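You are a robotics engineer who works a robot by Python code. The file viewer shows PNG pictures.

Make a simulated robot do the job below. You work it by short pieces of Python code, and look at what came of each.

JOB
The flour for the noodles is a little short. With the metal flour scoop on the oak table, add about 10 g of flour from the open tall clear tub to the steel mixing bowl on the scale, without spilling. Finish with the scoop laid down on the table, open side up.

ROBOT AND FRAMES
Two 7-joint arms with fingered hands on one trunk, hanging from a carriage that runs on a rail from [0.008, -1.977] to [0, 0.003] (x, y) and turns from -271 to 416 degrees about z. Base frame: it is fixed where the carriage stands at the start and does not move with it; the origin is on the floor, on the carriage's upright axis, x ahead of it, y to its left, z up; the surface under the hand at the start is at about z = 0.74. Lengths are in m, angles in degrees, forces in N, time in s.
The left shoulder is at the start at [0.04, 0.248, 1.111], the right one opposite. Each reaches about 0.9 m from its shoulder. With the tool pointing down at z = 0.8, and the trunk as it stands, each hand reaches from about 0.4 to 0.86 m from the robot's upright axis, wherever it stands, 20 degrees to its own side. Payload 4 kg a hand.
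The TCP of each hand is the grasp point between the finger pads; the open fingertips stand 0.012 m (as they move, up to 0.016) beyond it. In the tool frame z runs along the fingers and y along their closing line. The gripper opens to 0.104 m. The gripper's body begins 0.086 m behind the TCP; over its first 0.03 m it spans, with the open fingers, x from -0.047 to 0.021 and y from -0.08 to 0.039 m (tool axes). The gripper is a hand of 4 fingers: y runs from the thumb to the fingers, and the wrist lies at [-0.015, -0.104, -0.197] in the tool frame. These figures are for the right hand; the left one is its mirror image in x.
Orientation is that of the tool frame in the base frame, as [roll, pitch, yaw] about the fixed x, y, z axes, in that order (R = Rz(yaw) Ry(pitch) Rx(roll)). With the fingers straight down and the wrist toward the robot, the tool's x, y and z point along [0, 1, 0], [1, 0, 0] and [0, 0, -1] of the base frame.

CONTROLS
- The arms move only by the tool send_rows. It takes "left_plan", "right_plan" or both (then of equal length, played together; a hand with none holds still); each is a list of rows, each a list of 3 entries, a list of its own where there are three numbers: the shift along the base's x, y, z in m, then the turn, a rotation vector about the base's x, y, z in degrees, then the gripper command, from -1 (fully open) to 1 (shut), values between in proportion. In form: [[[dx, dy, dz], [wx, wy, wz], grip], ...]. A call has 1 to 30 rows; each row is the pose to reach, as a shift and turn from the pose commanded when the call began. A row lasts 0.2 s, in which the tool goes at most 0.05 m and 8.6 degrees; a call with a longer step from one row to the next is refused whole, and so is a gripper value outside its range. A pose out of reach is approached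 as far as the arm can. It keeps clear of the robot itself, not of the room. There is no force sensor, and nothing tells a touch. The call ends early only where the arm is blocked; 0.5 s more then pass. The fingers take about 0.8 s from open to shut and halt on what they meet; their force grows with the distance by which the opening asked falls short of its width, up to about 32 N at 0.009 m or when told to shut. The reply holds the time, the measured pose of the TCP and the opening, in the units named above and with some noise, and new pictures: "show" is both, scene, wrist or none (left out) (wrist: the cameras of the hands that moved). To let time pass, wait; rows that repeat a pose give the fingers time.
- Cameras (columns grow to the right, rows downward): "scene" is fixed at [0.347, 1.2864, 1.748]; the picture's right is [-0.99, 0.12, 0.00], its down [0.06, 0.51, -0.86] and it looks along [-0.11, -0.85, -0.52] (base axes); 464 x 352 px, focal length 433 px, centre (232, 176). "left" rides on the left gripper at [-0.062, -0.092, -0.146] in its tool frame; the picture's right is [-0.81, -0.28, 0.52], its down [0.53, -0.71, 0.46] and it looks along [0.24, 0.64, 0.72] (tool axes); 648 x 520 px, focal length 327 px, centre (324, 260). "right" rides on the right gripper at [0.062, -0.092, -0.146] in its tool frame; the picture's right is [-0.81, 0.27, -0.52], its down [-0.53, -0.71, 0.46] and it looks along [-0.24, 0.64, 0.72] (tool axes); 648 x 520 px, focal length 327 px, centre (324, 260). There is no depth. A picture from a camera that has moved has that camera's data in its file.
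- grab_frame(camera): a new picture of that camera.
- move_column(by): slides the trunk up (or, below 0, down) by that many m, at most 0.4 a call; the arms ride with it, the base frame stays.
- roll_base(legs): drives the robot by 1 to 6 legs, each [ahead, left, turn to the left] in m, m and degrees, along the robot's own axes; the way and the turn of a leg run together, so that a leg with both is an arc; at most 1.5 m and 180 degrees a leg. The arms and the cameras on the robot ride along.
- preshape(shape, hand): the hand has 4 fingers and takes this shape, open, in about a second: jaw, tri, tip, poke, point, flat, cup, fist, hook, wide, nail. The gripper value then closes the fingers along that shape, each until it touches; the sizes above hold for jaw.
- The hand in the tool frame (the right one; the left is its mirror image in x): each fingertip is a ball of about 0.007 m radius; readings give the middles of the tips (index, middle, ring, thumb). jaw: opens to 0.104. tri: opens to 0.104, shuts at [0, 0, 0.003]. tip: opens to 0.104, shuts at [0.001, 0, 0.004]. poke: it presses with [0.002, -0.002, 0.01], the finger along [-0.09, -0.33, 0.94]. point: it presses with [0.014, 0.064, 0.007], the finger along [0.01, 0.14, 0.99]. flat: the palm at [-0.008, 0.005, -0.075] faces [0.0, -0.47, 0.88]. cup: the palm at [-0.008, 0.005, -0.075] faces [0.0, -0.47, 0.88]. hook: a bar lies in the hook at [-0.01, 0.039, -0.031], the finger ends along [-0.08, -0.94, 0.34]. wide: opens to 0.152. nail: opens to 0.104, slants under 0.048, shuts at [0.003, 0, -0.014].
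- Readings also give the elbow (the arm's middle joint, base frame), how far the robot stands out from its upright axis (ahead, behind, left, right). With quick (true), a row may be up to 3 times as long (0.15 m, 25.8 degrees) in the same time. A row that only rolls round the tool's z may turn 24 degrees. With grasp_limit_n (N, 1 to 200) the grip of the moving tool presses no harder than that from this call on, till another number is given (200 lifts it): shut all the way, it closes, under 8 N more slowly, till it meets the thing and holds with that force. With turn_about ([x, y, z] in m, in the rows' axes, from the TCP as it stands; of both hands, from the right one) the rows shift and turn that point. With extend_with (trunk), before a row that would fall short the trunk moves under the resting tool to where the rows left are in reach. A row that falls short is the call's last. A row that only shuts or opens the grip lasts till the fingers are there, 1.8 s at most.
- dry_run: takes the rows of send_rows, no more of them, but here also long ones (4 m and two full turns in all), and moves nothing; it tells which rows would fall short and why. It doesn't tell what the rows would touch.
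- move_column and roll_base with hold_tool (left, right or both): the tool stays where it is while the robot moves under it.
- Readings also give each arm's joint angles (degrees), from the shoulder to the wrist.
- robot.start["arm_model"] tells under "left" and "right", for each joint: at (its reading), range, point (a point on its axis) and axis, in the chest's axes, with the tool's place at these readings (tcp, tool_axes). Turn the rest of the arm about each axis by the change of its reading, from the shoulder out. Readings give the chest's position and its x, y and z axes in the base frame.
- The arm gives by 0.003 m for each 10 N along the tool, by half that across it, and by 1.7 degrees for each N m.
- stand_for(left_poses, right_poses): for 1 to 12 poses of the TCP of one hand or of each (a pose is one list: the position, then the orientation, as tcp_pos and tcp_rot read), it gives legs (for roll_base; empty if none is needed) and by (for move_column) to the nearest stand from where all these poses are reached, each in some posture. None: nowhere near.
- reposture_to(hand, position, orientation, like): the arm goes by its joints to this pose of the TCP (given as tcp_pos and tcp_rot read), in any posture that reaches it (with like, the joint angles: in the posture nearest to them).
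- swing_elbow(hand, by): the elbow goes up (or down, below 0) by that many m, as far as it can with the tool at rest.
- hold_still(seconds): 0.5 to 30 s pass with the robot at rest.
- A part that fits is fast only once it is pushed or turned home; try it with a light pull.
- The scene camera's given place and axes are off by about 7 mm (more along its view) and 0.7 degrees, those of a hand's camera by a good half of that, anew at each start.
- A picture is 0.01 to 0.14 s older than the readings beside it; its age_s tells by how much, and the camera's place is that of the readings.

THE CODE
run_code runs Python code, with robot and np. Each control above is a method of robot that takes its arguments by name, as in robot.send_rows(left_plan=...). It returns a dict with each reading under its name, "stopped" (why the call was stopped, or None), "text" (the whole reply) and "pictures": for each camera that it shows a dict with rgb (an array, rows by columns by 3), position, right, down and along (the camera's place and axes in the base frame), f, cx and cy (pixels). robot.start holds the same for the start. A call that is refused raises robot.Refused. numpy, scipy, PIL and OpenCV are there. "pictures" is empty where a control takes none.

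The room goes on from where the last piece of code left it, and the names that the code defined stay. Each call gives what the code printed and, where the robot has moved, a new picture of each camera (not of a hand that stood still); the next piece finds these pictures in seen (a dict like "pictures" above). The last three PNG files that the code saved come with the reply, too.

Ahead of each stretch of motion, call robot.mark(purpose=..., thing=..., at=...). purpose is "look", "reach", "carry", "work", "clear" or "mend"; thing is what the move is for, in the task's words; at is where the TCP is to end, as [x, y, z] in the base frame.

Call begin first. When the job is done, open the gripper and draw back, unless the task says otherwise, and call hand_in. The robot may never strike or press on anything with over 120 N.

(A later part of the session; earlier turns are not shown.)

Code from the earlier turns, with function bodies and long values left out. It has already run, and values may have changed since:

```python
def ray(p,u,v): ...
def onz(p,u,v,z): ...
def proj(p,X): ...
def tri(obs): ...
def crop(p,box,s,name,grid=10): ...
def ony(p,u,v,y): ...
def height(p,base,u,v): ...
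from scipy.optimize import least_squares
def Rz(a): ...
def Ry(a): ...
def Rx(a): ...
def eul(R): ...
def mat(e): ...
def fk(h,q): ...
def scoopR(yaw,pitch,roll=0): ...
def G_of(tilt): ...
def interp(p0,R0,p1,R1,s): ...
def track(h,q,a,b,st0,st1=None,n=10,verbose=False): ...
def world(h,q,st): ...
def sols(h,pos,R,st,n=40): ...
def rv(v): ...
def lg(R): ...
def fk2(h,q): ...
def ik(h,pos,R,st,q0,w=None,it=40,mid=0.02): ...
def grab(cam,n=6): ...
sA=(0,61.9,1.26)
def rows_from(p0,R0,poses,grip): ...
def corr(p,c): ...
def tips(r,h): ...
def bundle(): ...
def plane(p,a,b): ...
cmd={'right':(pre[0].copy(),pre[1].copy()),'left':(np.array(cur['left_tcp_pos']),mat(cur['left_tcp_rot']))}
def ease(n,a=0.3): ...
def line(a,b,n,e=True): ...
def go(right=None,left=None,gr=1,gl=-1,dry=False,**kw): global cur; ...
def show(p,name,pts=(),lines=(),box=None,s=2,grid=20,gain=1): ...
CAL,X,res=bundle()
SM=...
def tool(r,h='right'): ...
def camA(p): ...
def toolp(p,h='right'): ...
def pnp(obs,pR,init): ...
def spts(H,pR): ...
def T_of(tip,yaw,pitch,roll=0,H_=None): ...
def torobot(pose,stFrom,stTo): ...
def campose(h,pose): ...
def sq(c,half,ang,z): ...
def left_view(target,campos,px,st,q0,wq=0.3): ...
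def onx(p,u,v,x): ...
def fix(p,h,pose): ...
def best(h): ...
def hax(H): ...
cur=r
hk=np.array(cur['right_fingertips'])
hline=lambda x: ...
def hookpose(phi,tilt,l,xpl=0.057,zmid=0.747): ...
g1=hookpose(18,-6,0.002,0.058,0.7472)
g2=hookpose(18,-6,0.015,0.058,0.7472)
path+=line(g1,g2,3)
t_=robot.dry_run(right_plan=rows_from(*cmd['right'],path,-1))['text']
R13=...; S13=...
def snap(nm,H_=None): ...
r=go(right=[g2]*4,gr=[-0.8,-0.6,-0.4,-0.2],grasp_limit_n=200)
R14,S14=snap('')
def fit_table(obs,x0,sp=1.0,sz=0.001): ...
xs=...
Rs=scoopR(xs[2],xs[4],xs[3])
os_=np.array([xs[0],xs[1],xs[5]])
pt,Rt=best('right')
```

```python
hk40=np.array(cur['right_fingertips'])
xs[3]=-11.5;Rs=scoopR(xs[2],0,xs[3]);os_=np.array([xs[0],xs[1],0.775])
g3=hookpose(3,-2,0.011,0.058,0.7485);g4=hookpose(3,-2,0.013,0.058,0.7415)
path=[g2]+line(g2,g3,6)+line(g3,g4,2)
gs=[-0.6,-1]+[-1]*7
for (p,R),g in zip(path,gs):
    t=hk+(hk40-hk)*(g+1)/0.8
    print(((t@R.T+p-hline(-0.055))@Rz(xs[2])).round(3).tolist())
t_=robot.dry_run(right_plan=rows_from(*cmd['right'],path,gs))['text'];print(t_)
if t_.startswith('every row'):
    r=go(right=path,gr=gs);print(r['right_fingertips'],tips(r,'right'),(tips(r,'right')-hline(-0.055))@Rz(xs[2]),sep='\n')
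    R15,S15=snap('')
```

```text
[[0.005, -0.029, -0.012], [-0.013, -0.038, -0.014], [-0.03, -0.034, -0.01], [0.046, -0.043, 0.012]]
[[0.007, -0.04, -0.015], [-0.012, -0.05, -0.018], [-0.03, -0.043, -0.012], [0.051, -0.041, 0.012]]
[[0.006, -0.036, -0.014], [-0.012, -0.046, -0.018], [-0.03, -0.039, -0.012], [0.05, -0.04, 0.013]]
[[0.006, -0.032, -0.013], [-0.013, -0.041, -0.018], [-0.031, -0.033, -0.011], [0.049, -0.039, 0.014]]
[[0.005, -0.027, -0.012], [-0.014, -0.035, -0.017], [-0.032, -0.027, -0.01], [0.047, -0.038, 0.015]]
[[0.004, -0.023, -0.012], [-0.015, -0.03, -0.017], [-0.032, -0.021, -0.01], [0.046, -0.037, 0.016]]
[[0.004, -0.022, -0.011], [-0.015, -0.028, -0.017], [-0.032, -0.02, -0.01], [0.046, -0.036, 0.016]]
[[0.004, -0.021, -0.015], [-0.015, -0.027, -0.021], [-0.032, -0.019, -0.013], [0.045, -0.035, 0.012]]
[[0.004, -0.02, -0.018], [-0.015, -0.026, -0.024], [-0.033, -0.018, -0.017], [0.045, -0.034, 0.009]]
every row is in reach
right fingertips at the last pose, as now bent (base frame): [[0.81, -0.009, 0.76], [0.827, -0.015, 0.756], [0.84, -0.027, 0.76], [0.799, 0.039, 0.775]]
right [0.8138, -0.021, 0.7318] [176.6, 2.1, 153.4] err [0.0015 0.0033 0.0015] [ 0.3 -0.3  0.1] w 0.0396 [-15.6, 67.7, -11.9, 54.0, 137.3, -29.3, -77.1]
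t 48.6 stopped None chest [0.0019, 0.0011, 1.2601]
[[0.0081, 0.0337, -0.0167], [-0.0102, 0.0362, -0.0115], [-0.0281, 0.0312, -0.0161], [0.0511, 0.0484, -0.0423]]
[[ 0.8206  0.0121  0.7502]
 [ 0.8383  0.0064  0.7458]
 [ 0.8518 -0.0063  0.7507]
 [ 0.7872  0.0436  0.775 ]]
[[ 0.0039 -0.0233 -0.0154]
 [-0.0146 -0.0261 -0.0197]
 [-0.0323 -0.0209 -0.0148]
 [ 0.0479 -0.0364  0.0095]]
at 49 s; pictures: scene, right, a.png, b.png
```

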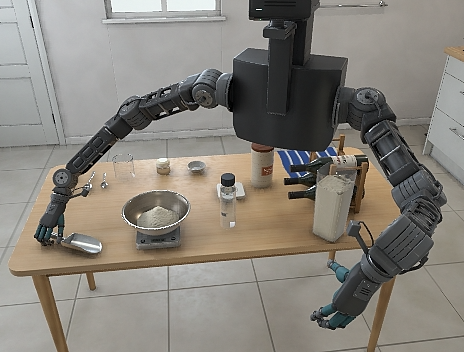

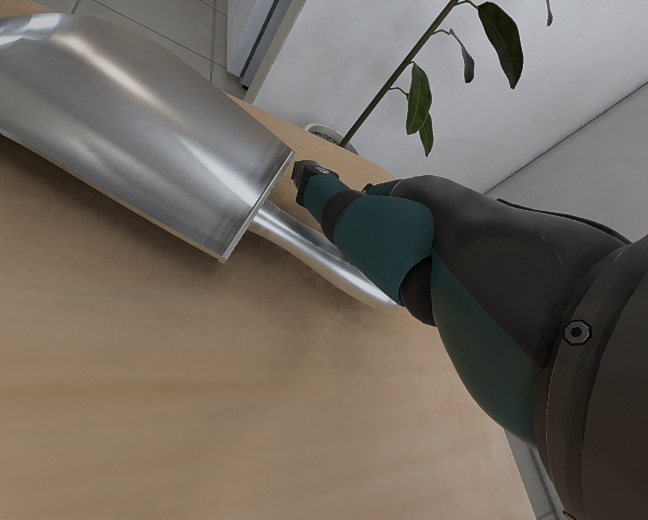

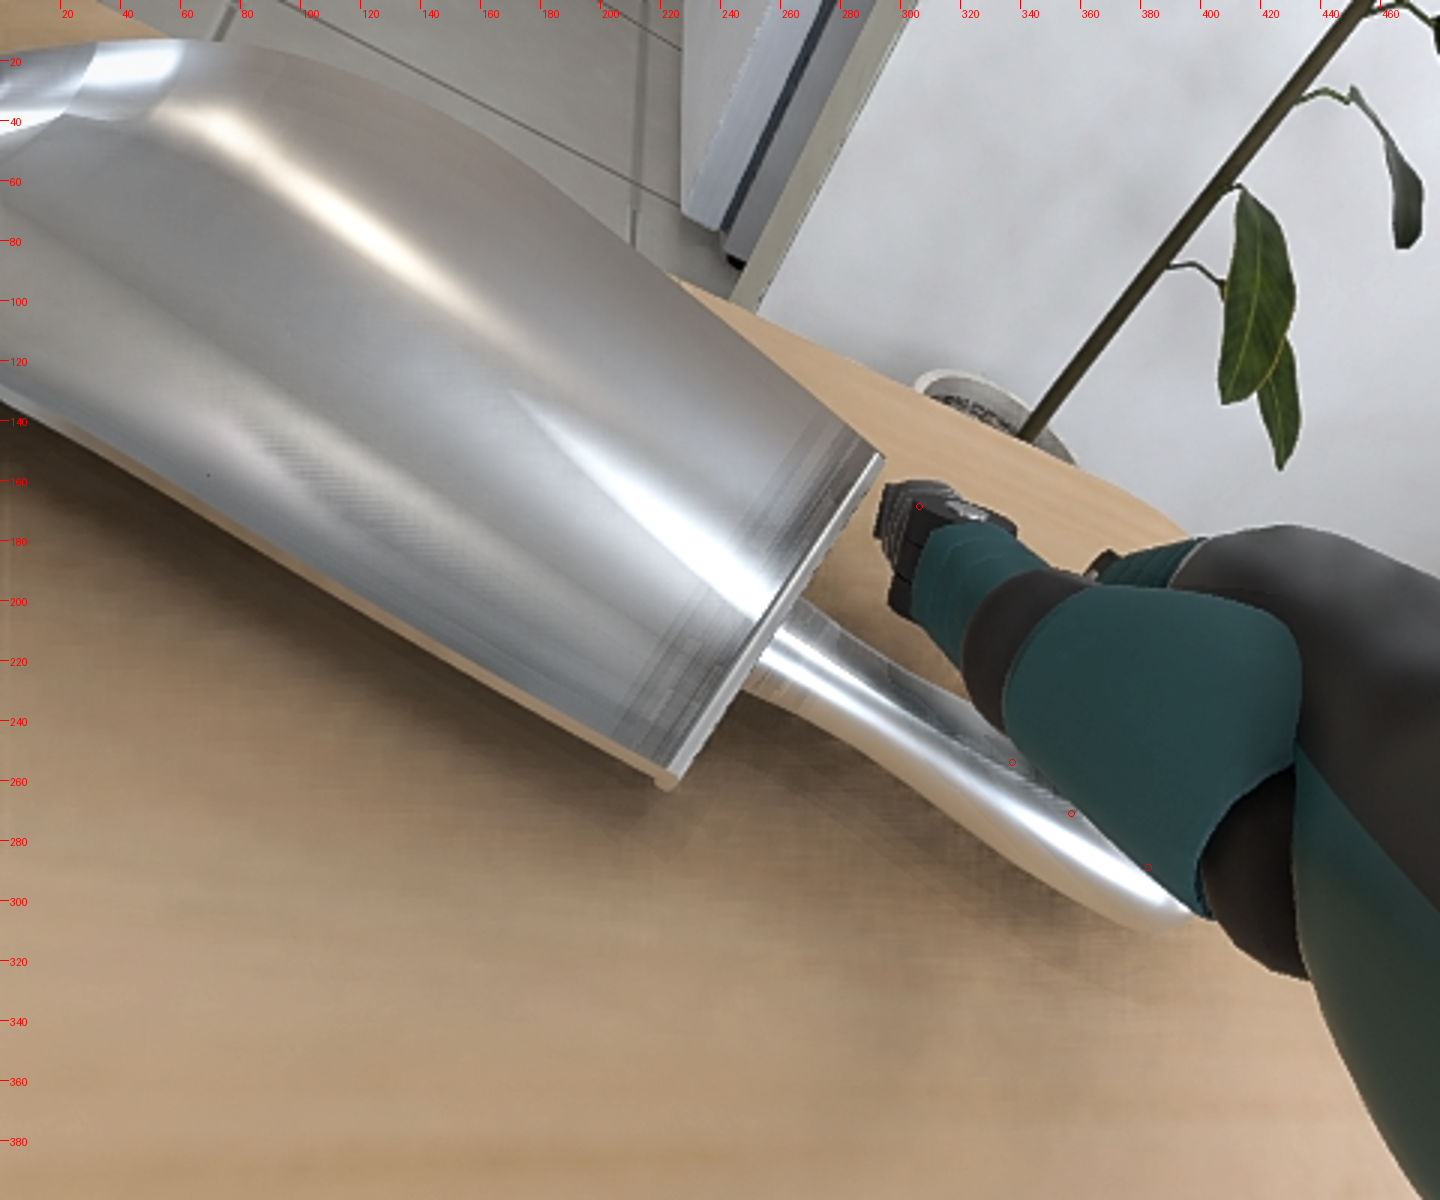

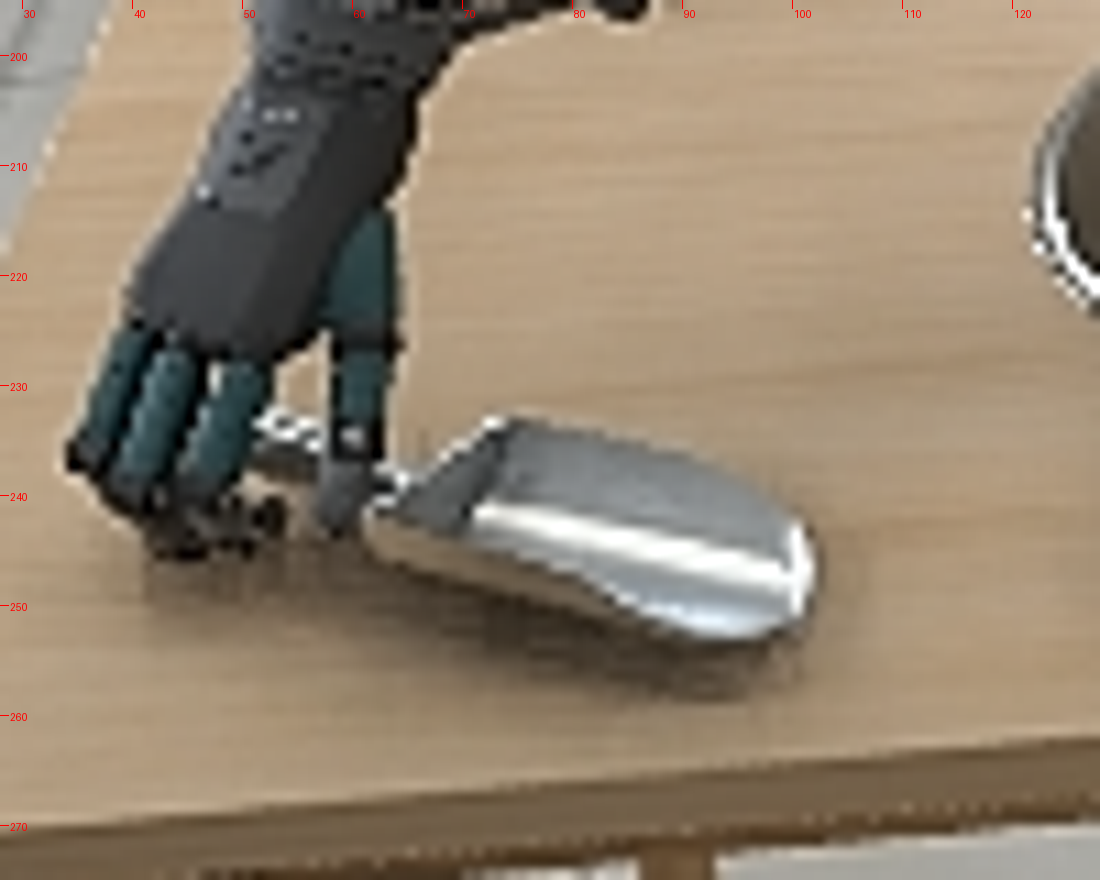

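```python
xs=fit_table([('right',R15,'c+',(294.5,152),.7),('right',R15,'c-',(226.5,259),.7),('scene',S15,'c-',(73.5,233.3),.7),('scene',S15,'c+',(61.8,241.3),1),('scene',S15,'tip',(101.5,248.5),1.5)],xs)
Rs=scoopR(xs[2],0,xs[3]);os_=np.array([xs[0],xs[1],0.775]);print(hline(-0.055))
lat=Rz(xs[2])@[0,1,0]
print((tips(cur,'right')-hline(-0.055))@Rz(xs[2]))
g5=(g4[0]+lat*0.007+[0,0,-0.006],g4[1])
r=go(right=line(g4,g5,3),gr=-1);print(r['right_fingertips'],tips(r,'right'),(tips(r,'right')-hline(-0.055))@Rz(xs[2]),sep='\n')
R16,S16=snap('')
```

```text
[  0.7619   0.0145 154.5727 -10.8723  -0.5365   0.774 ] [ 0.  -0.3  0.2  0.   1.7 -1.9  0.1 -0.5 -0.5  1.4 -0.5 -1.3]
[ 0.8124 -0.0075  0.7655]
[[ 0.001  -0.0212 -0.0153]
 [-0.0175 -0.0236 -0.0197]
 [-0.0351 -0.018  -0.0148]
 [ 0.0447 -0.0353  0.0095]]
right [0.8128, -0.0243, 0.7319] [175.8, 2.2, 153.6] err [0.0035 0.0064 0.0076] [ 1.  -0.7  0.3] w 0.0401 [-17.3, 67.0, -9.6, 54.2, 138.2, -29.5, -79.2]
t 49.7 stopped None chest [0.0018, 0.0008, 1.259]
[[0.0081, 0.0337, -0.0167], [-0.0105, 0.0378, -0.0107], [-0.0281, 0.0312, -0.0161], [0.0511, 0.0484, -0.0423]]
[[ 0.8193  0.0086  0.7507]
 [ 0.8381  0.0043  0.7457]
 [ 0.8506 -0.0097  0.7513]
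 [ 0.7856  0.0396  0.7756]]
[[ 0.0007 -0.0175 -0.0148]
 [-0.0182 -0.0217 -0.0198]
 [-0.0355 -0.0145 -0.0142]
 [ 0.0444 -0.031   0.0101]]
at 50 s; pictures: scene, a.png, b.png
```

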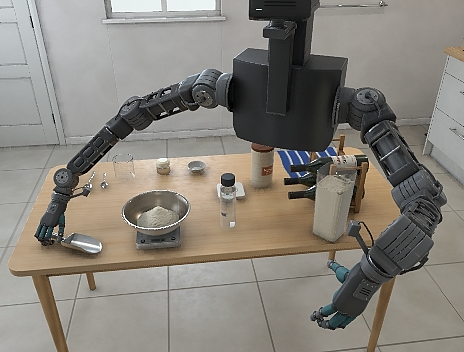

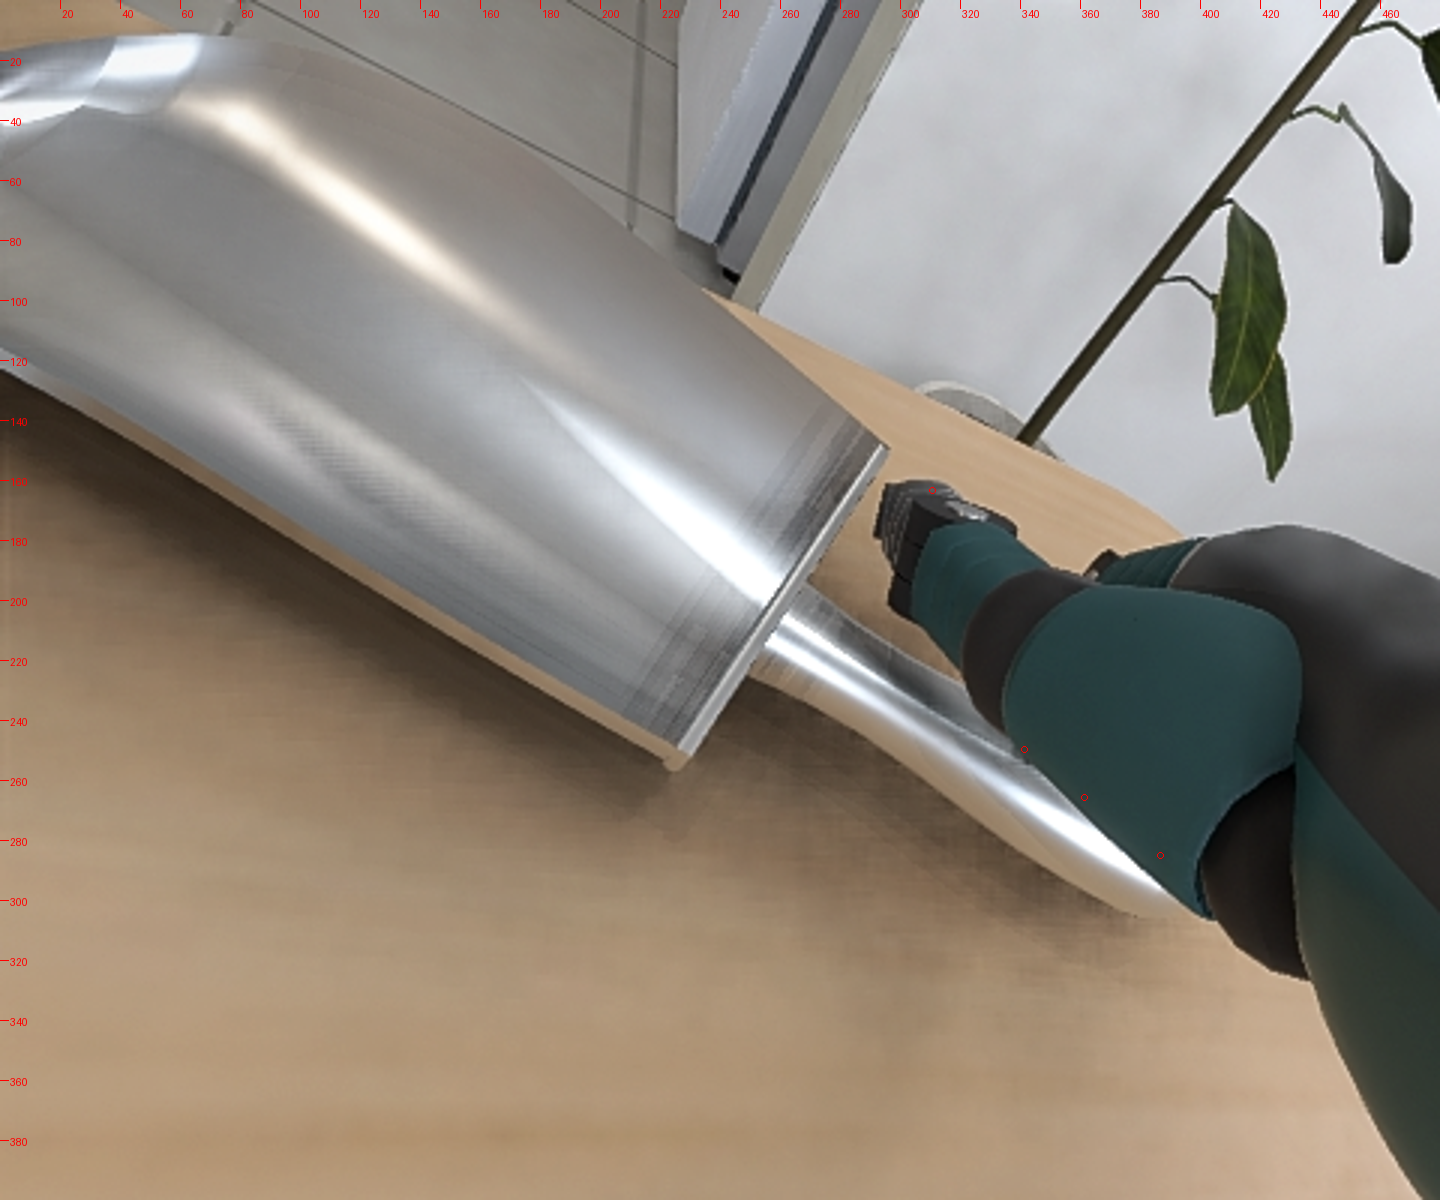

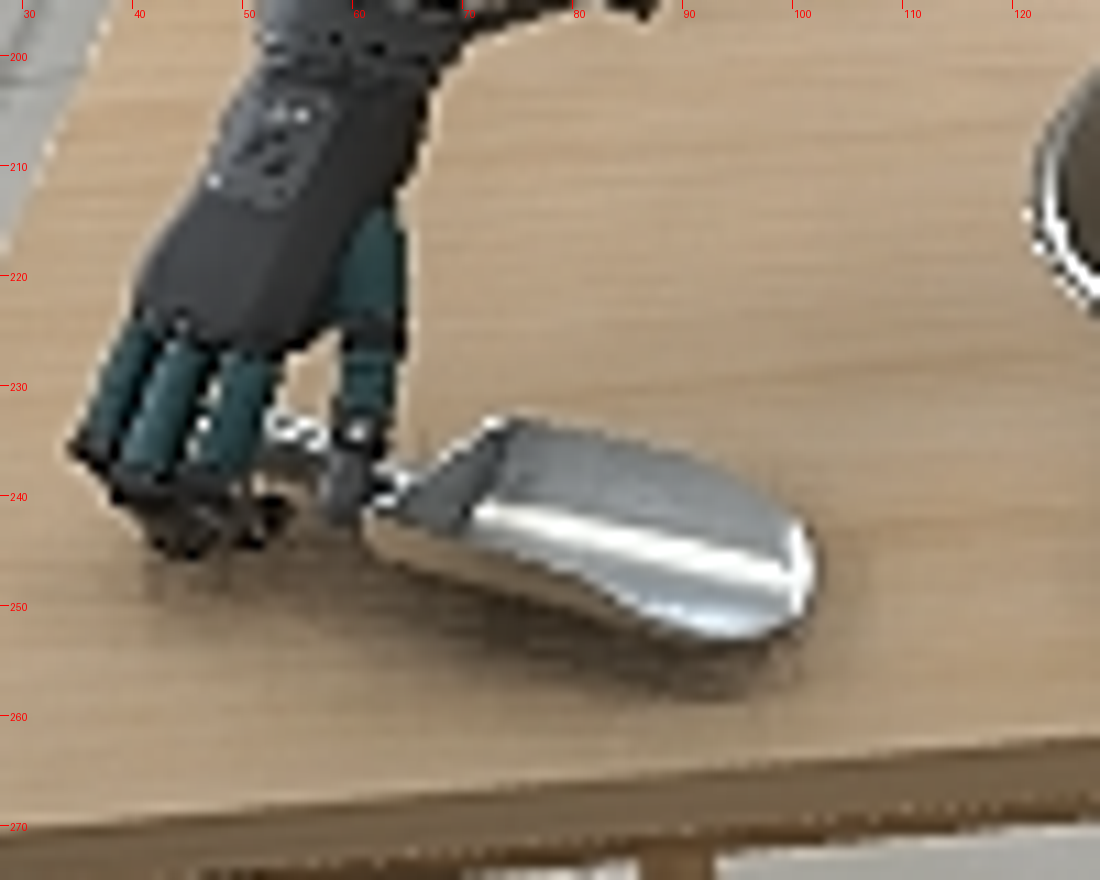

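```python
def best(h):
    m=tool(cur,h)
    return interp(*cmd[h],*m,0.5) if np.linalg.norm(m[0]-cmd[h][0])<0.0025 else m
hk0=hk.copy()
hk20=(hk0+hk40)/2+np.array([[0,-0.001,0.0015]]*3+[[0,0,0]])
hk=hk20
g6=hookpose(33,-4,-0.013,0.055,0.752)
gm=(np.array(cur['right_tcp_pos'])-lat*0.002+[0,0,0.004],g4[1])
path=[gm]+line(gm,g6,7)
gs=[-1,-1,-1,-0.9,-0.8,-0.7,-0.6,-0.6]
for (p,R),g in zip(path,gs):
    t=hk0+(hk20-hk0)*(g+1)/0.4
    print(((t@R.T+p-hline(-0.055))@Rz(xs[2])).round(3).tolist())
q,e,er,pts=ik('right',*g6,sA,np.array(cur['right_joint angles']));print(q.round(0),e,er,pts[3],pts[5],np.linalg.norm(pts[5]-pts[1]),campose('right',g6)['position'])
t_=robot.dry_run(right_plan=rows_from(*cmd['right'],path,gs))['text'];print(t_)
```

```text
[[0.001, -0.02, -0.013], [-0.019, -0.026, -0.018], [-0.036, -0.017, -0.011], [0.042, -0.036, 0.015]]
[[0.001, -0.021, -0.012], [-0.019, -0.027, -0.018], [-0.035, -0.018, -0.011], [0.042, -0.036, 0.015]]
[[0.002, -0.023, -0.012], [-0.018, -0.03, -0.017], [-0.035, -0.02, -0.01], [0.043, -0.035, 0.017]]
[[0.003, -0.023, -0.011], [-0.016, -0.03, -0.014], [-0.033, -0.021, -0.009], [0.044, -0.035, 0.018]]
[[0.004, -0.022, -0.01], [-0.015, -0.029, -0.013], [-0.032, -0.02, -0.009], [0.044, -0.035, 0.019]]
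[[0.006, -0.021, -0.011], [-0.013, -0.028, -0.013], [-0.03, -0.02, -0.01], [0.044, -0.034, 0.02]]
[[0.007, -0.02, -0.012], [-0.012, -0.027, -0.013], [-0.029, -0.019, -0.011], [0.044, -0.033, 0.02]]
[[0.007, -0.02, -0.013], [-0.012, -0.027, -0.013], [-0.029, -0.019, -0.011], [0.044, -0.033, 0.019]]
[  -1.   43.   23.   30.  134.  -55. -118.] 2.0014830212433605e-16 0.0 [ 0.4519 -0.1702  1.0308] [ 0.7443 -0.1766  0.8333] 0.6689906351784233 [ 0.6915 -0.1144  0.7951]
every row is in reach
right fingertips at the last pose, as now bent (base frame): [[0.82, 0.024, 0.755], [0.84, 0.023, 0.754], [0.852, 0.007, 0.756], [0.78, 0.042, 0.782]]
at 50 s; pictures: scene
```

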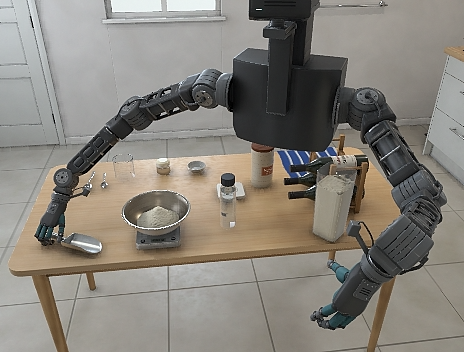

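```python
r=go(right=path,gr=gs);print(r['right_fingertips'],tips(r,'right'),(tips(r,'right')-hline(-0.055))@Rz(xs[2]),r['right_elbow'],sep='\n')
R17,S17=snap('')
```

```text
right [0.8211, 0.0042, 0.7237] [147.0, 3.8, 154.3] err [-0.0002  0.0015 -0.0002] [ 0.1  0.2 -0.3] w 0.032 [-2.4, 44.8, 16.3, 30.1, 142.7, -53.0, -120.0]
t 51.8 stopped None chest [-0.0006, 0.0003, 1.2609]
[[0.0082, 0.0235, -0.0224], [-0.0103, 0.0252, -0.0157], [-0.0278, 0.02, -0.0215], [0.0499, 0.0495, -0.0417]]
[[ 0.8151  0.0154  0.7547]
 [ 0.8342  0.0119  0.7512]
 [ 0.8466 -0.0024  0.7544]
 [ 0.7807  0.0445  0.7822]]
[[ 0.0074 -0.0218 -0.0108]
 [-0.0114 -0.0268 -0.0143]
 [-0.0287 -0.0192 -0.0111]
 [ 0.0509 -0.0333  0.0167]]
[0.4567, -0.1747, 1.0379]
at 52 s; pictures: scene, right, a.png, b.png
```

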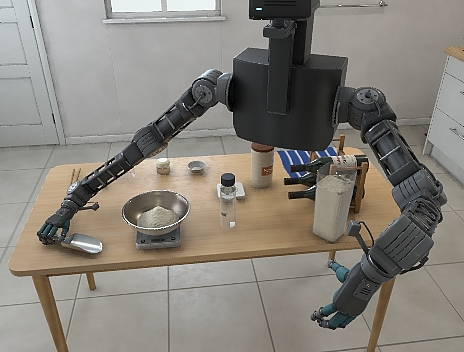

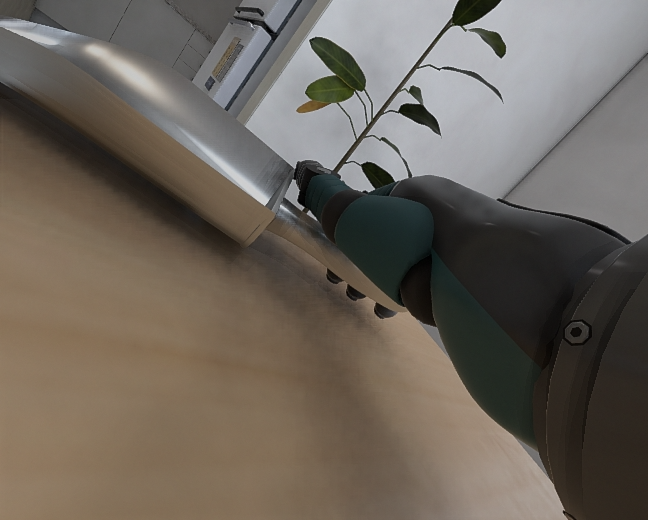

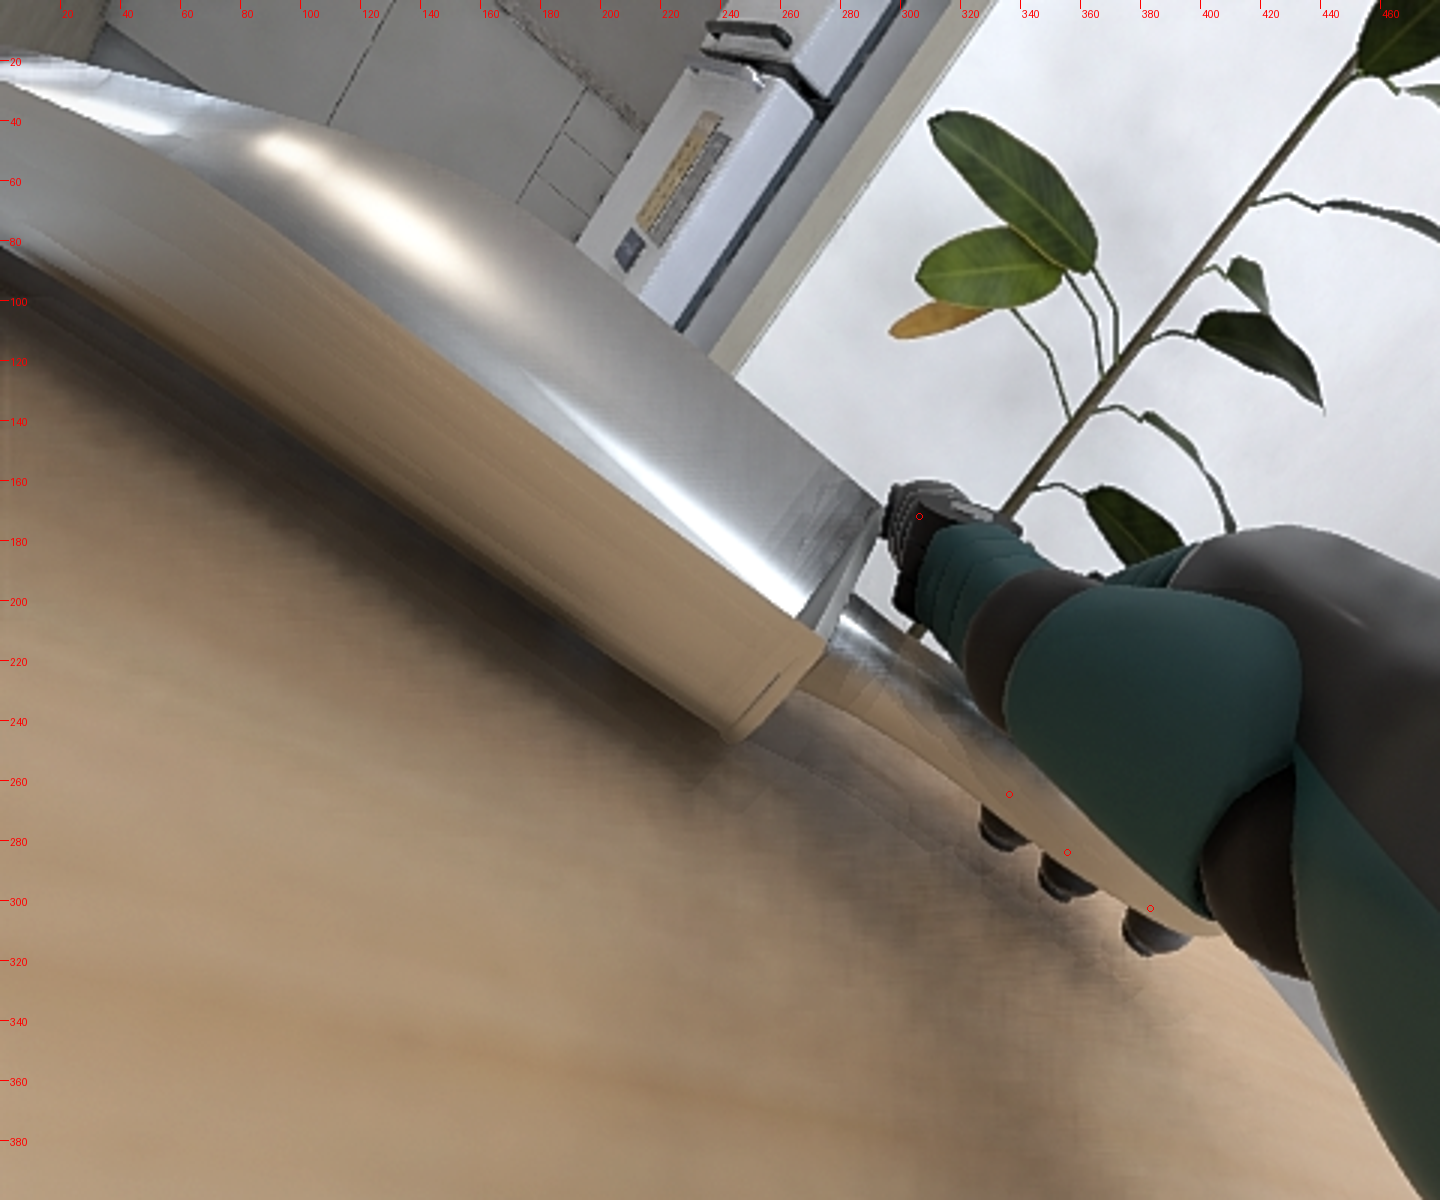

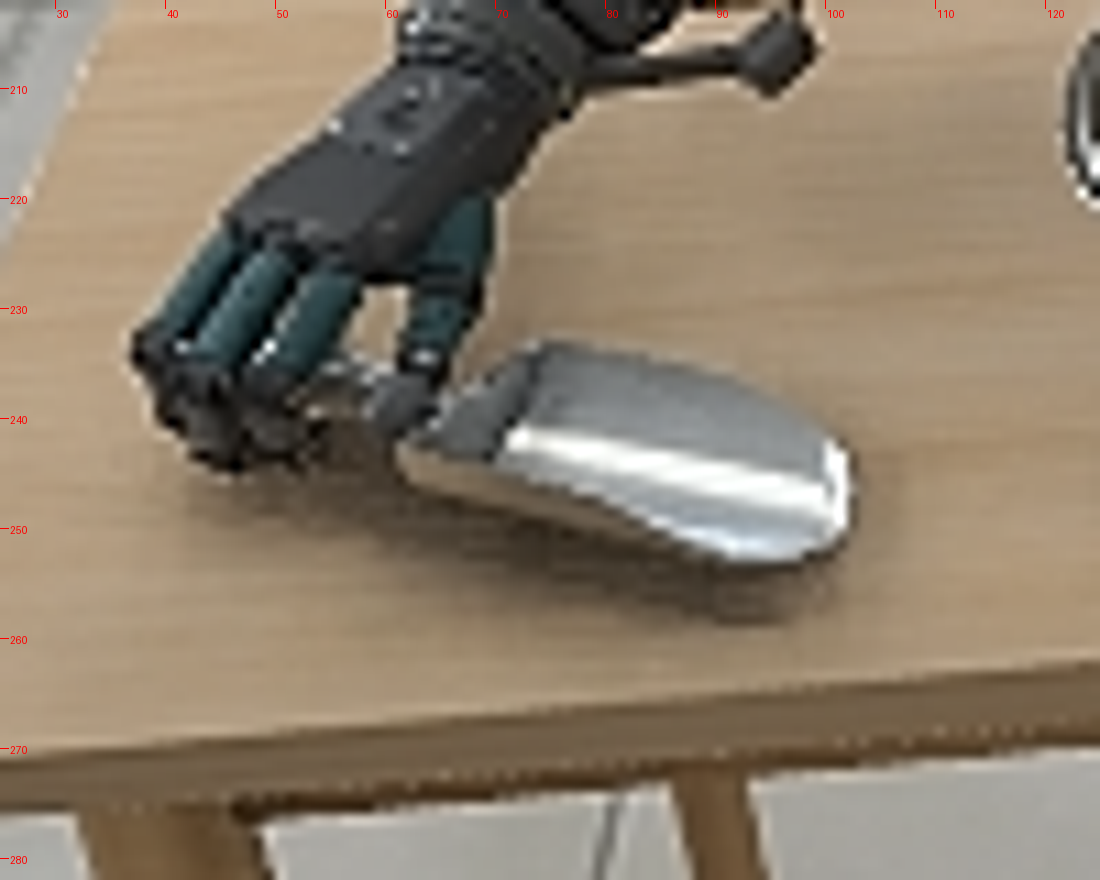

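```python
xs=fit_table([('right',R17,'c+',(294,169),1),('right',R17,'c-',(274,213),1),('right',R15,'c+',(294.5,152),1),('right',R15,'c-',(226.5,259),1),('scene',S17,'c-',(73.5,233.3),.7),('scene',S17,'c+',(61.5,241.8),1),('scene',S17,'tip',(101.8,248.5),1.5)],xs)
Rs=scoopR(xs[2],0,xs[3]);os_=np.array([xs[0],xs[1],0.7745]);print(hline(-0.055))
R17c=corr(R17,CAL['right']);S17c=corr(S17,CAL['scene']);pt,Rt=best('right')
for n,a,b in [('ip',(315,186),(63.7,235.5)),('mcp',(345,216),(65.5,227.5)),('mid prox',(385,235),(66.5,223.5))]:
    X_,rs=tri([(R17c,*a),(S17c,*b)]);print(n,X_,rs,'tool',(X_-pt)@Rt,'rel',(X_-hline(-0.055))@Rz(xs[2]))
th=np.linspace(0,np.pi,30)
def plate(o,R): return [o+R@[0,0.035*np.cos(t),-0.035*np.sin(t)] for t in th]+[o+R@[0,0.035,0]]
def circ(c,r,R): return [c+R@[0,r*np.cos(t),r*np.sin(t)] for t in np.linspace(0,2*np.pi,24)]
tbl=[[np.r_[(hline(x)+lat*l)[:2],0.739] for x in (0,-0.09)] for l in (0,-0.022)]
show(R17c,'a.png',pts=list(tips(cur,'right')),lines=[plate(os_,Rs),[hline(0),hline(-0.08)],circ(hline(-0.012),0.007,Rs),circ(hline(-0.05),0.0093,Rs),circ(hline(-0.07),0.0095,Rs)]+tbl,box=(220,140,450,350),s=6,gain=1.5,grid=10)
```

```text
[  0.7609   0.0143 154.9372  -8.6641  -0.4015   0.7747] [ 2.4  0.6  0.4  1.3 -2.5 -0.3 -0.1 -1.8  1.9 -2.6  0.8 -0.8 -0.3  1.1 -0.4 -0.6]
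[ 0.8114 -0.0077  0.7649]
ip [0.775  0.0193 0.7822] [array([ 1.6, -0.1]), array([0.2, 0.1])] tool [ 0.0444  0.0288 -0.0547] rel [ 0.0444 -0.009   0.0173]
mcp [ 0.7733 -0.0174  0.786 ] [array([10.1, -1.4]), array([0.7, 0.8])] tool [ 0.0299  0.002  -0.0755] rel [0.0304 0.0249 0.0211]
mid prox [ 0.774  -0.0373  0.7903] [array([ 6.8, -1.2]), array([0.3, 0.5])] tool [ 0.0204 -0.0108 -0.0882] rel [0.0213 0.0426 0.0254]
at 52 s; pictures: a.png
```

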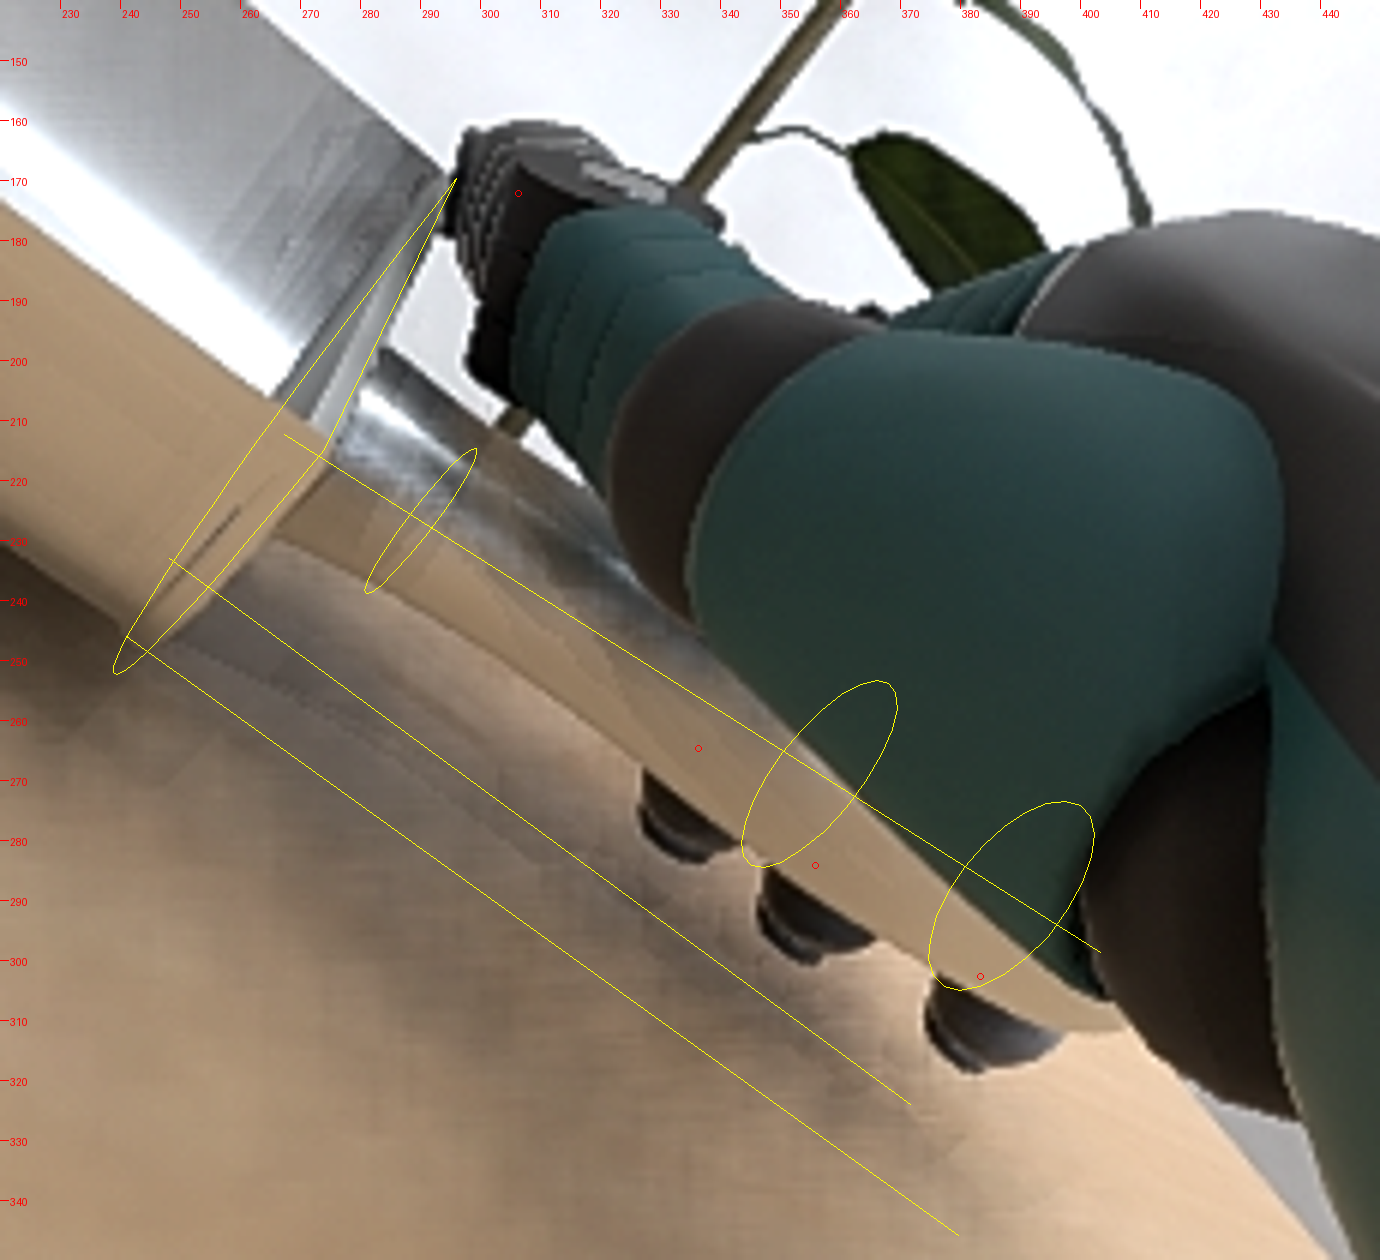

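```python
xs=fit_table([('right',R15,'c+',(294.5,152),1),('right',R15,'c-',(226.5,259),1),('scene',S17,'c-',(73.5,233.3),.7),('scene',S17,'c+',(61.5,241.8),1),('scene',S17,'tip',(101.8,248.5),1.5)],xs)
Rs=scoopR(xs[2],0,xs[3]);os_=np.array([xs[0],xs[1],0.7745])
hp=hline(-0.034);Rg3=scoopR(xs[2]+1,0,0)@G_of(2)
pre3=(np.array([hp[0],hp[1],0.80]),Rg3)
ga=(cmd['right'][0]+[0.003,0,0.035]-lat*0.003,cmd['right'][1])
path=[]
for s in ease(8):
    p,R=interp(*cmd['right'],*pre3,s**1.8);p[2]=cmd['right'][0][2]+(0.80-cmd['right'][0][2])*(1-(1-s)**1.6);path.append((p,R))
hkc=np.array(cur['right_fingertips'])
for (p,R) in path: print(((hkc@R.T+p-hline(-0.055))@Rz(xs[2])).round(3).tolist())
print([np.degrees(np.linalg.norm(lg(b[1]@a[1].T))).round(1) for a,b in zip(path,path[1:])])
```

```text
[  0.762    0.0146 154.677  -10.9846  -0.5504   0.7739] [ 0.  -0.4  0.4 -0.   1.6 -1.8  0.4 -1.  -0.7  1.4 -0.6 -1.4]
[[0.007, -0.02, -0.006], [-0.012, -0.025, -0.009], [-0.029, -0.018, -0.006], [0.05, -0.032, 0.022]]
[[0.007, -0.02, 0.007], [-0.011, -0.025, 0.004], [-0.029, -0.018, 0.007], [0.051, -0.032, 0.034]]
[[0.01, -0.021, 0.025], [-0.009, -0.026, 0.021], [-0.027, -0.018, 0.024], [0.053, -0.034, 0.052]]
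[[0.013, -0.022, 0.04], [-0.006, -0.026, 0.035], [-0.023, -0.019, 0.039], [0.056, -0.037, 0.066]]
[[0.018, -0.023, 0.051], [-0.001, -0.026, 0.045], [-0.018, -0.02, 0.049], [0.06, -0.041, 0.076]]
[[0.023, -0.023, 0.057], [0.005, -0.026, 0.05], [-0.013, -0.021, 0.055], [0.065, -0.046, 0.08]]
[[0.027, -0.024, 0.058], [0.009, -0.026, 0.051], [-0.009, -0.021, 0.056], [0.069, -0.048, 0.08]]
[[0.029, -0.024, 0.058], [0.011, -0.026, 0.05], [-0.007, -0.021, 0.056], [0.07, -0.049, 0.078]]
[np.float64(1.0), np.float64(3.3), np.float64(5.3), np.float64(7.1), np.float64(8.4), np.float64(6.2), np.float64(2.2)]
at 52 s; pictures: none, as the robot has not moved
```

```python
path=[]
for s in ease(9):
    p,R=interp(*cmd['right'],*pre3,s**1.8);p[2]=cmd['right'][0][2]+(0.80-cmd['right'][0][2])*(1-(1-s)**1.6);path.append((p,R))
r=go(right=path,gr=-0.6)
r=robot.preshape(shape='jaw',hand='right');cur=r;print(r['stopped'],r['right_fingertips'])
R18=fix(grab('right'),'right',best('right'));S18=grab('scene')
show(corr(R18,CAL['right']),'a.png',pts=[os_+Rs@v for v in SM.values()],box=(0,100,440,420),s=3)
```

```text
right [0.7951, 0.0005, 0.7997] [-179.7, -2.0, 155.4] err [ 0.0014 -0.0016 -0.0003] [-0.3  0.1 -0.3] w 0.032 [-34.8, 75.8, 5.9, 67.8, 128.4, -32.2, -58.6]
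t 54.0 stopped None chest [-0.0002, 0.0, 1.2619]
None [[0.0056, 0.0563, 0.0039], [-0.011, 0.0548, 0.0043], [-0.027, 0.0583, 0.001], [0.0075, -0.054, 0.0027]]
at 55 s; pictures: scene, right, a.png
```

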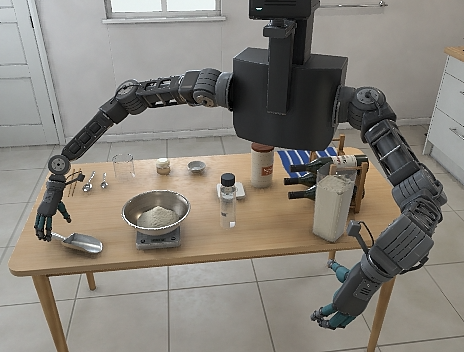

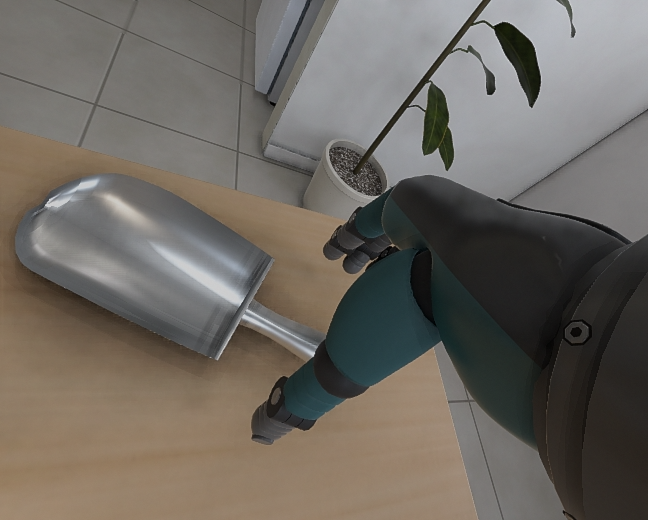

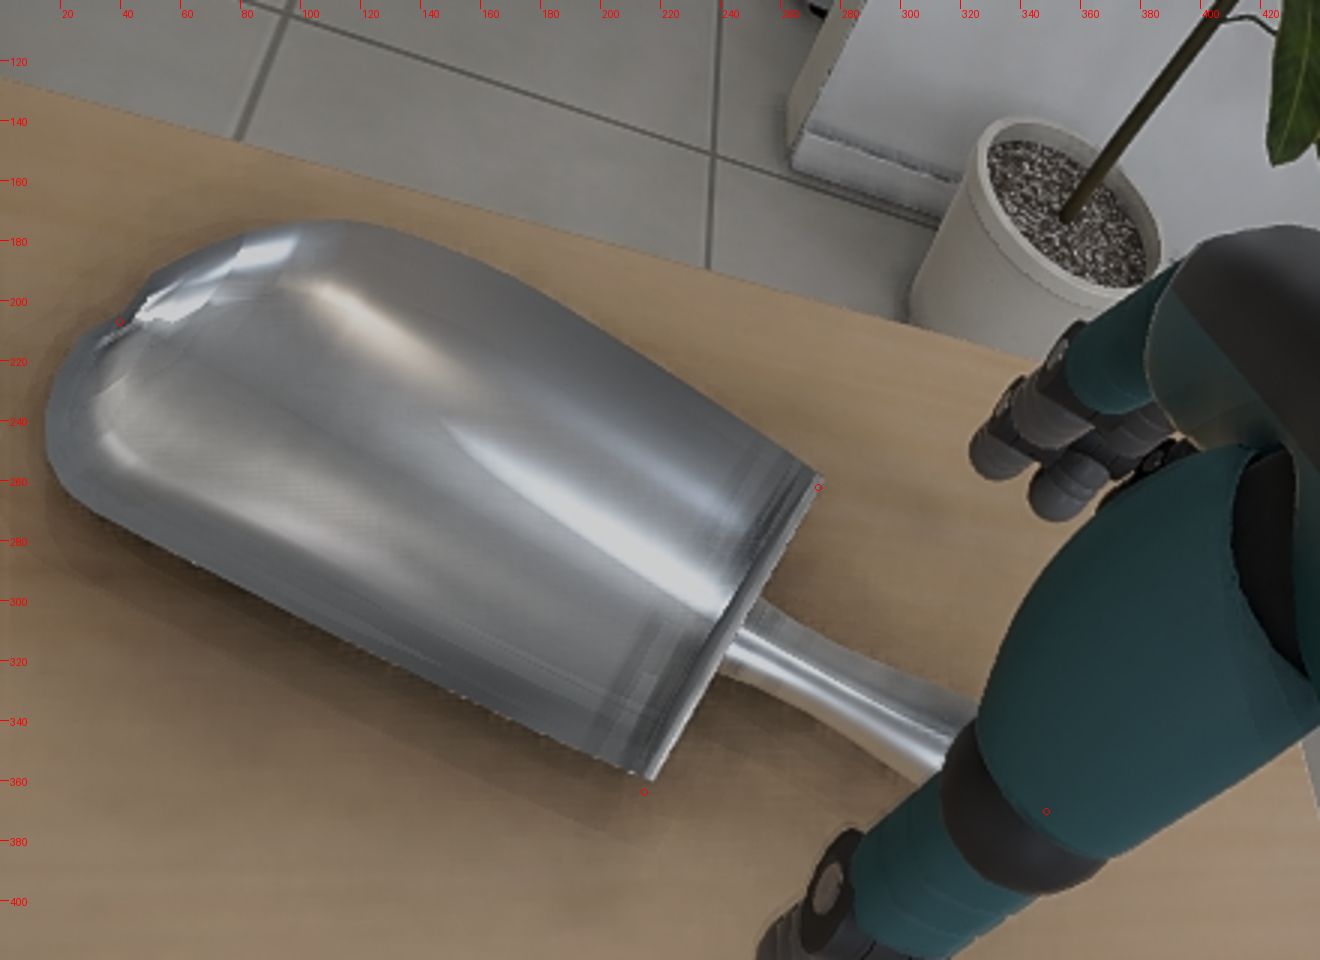

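```python
xs=fit_table([('right',R18,'c+',(274,258.7),1),('right',R18,'c-',(217.5,359.7),1),('right',R18,'tip',(41,206),1),('scene',S17,'c-',(73.5,233.3),.7),('scene',S17,'c+',(61.5,241.8),1),('scene',S17,'tip',(101.8,248.5),1.5)],xs)
Rs=scoopR(xs[2],0,xs[3]);os_=np.array([xs[0],xs[1],0.7745]);hp=hline(-0.034)
gp4=(np.array([hp[0],hp[1],0.7530]),Rg3)
r=go(right=line(cmd['right'],gp4,5)+[gp4]*3,gr=[-0.7,-0.4,-0.1,0.1,0.25,0.5,0.75,1],grasp_limit_n=15);print(r['right_fingertips'])
R19,S19=snap('')
```

```text
[  0.763    0.0172 155.7766 -12.3697  -0.099    0.7746] [-0.1 -0.3  0.4  0.1 -0.1 -0.1  0.7 -1.1  0.  -0.8 -0.8  1.5 -0.1 -0.7]
right [0.7954, 0.0057, 0.7522] [179.9, -2.0, 155.4] err [ 0.0004  0.0001 -0.0008] [ 0.1 -0.  -0.3] w 0.0022 [-15.9, 67.8, -6.8, 58.9, 121.6, -34.9, -61.7]
t 58.9 stopped None chest [-0.0003, 0.0, 1.2619]
[[0.006, 0.0077, 0.0036], [-0.011, 0.0049, 0.0033], [-0.0281, 0.0055, 0.0003], [0.0001, -0.009, 0.0024]]
at 59 s; pictures: scene, right, a.png, b.png
```

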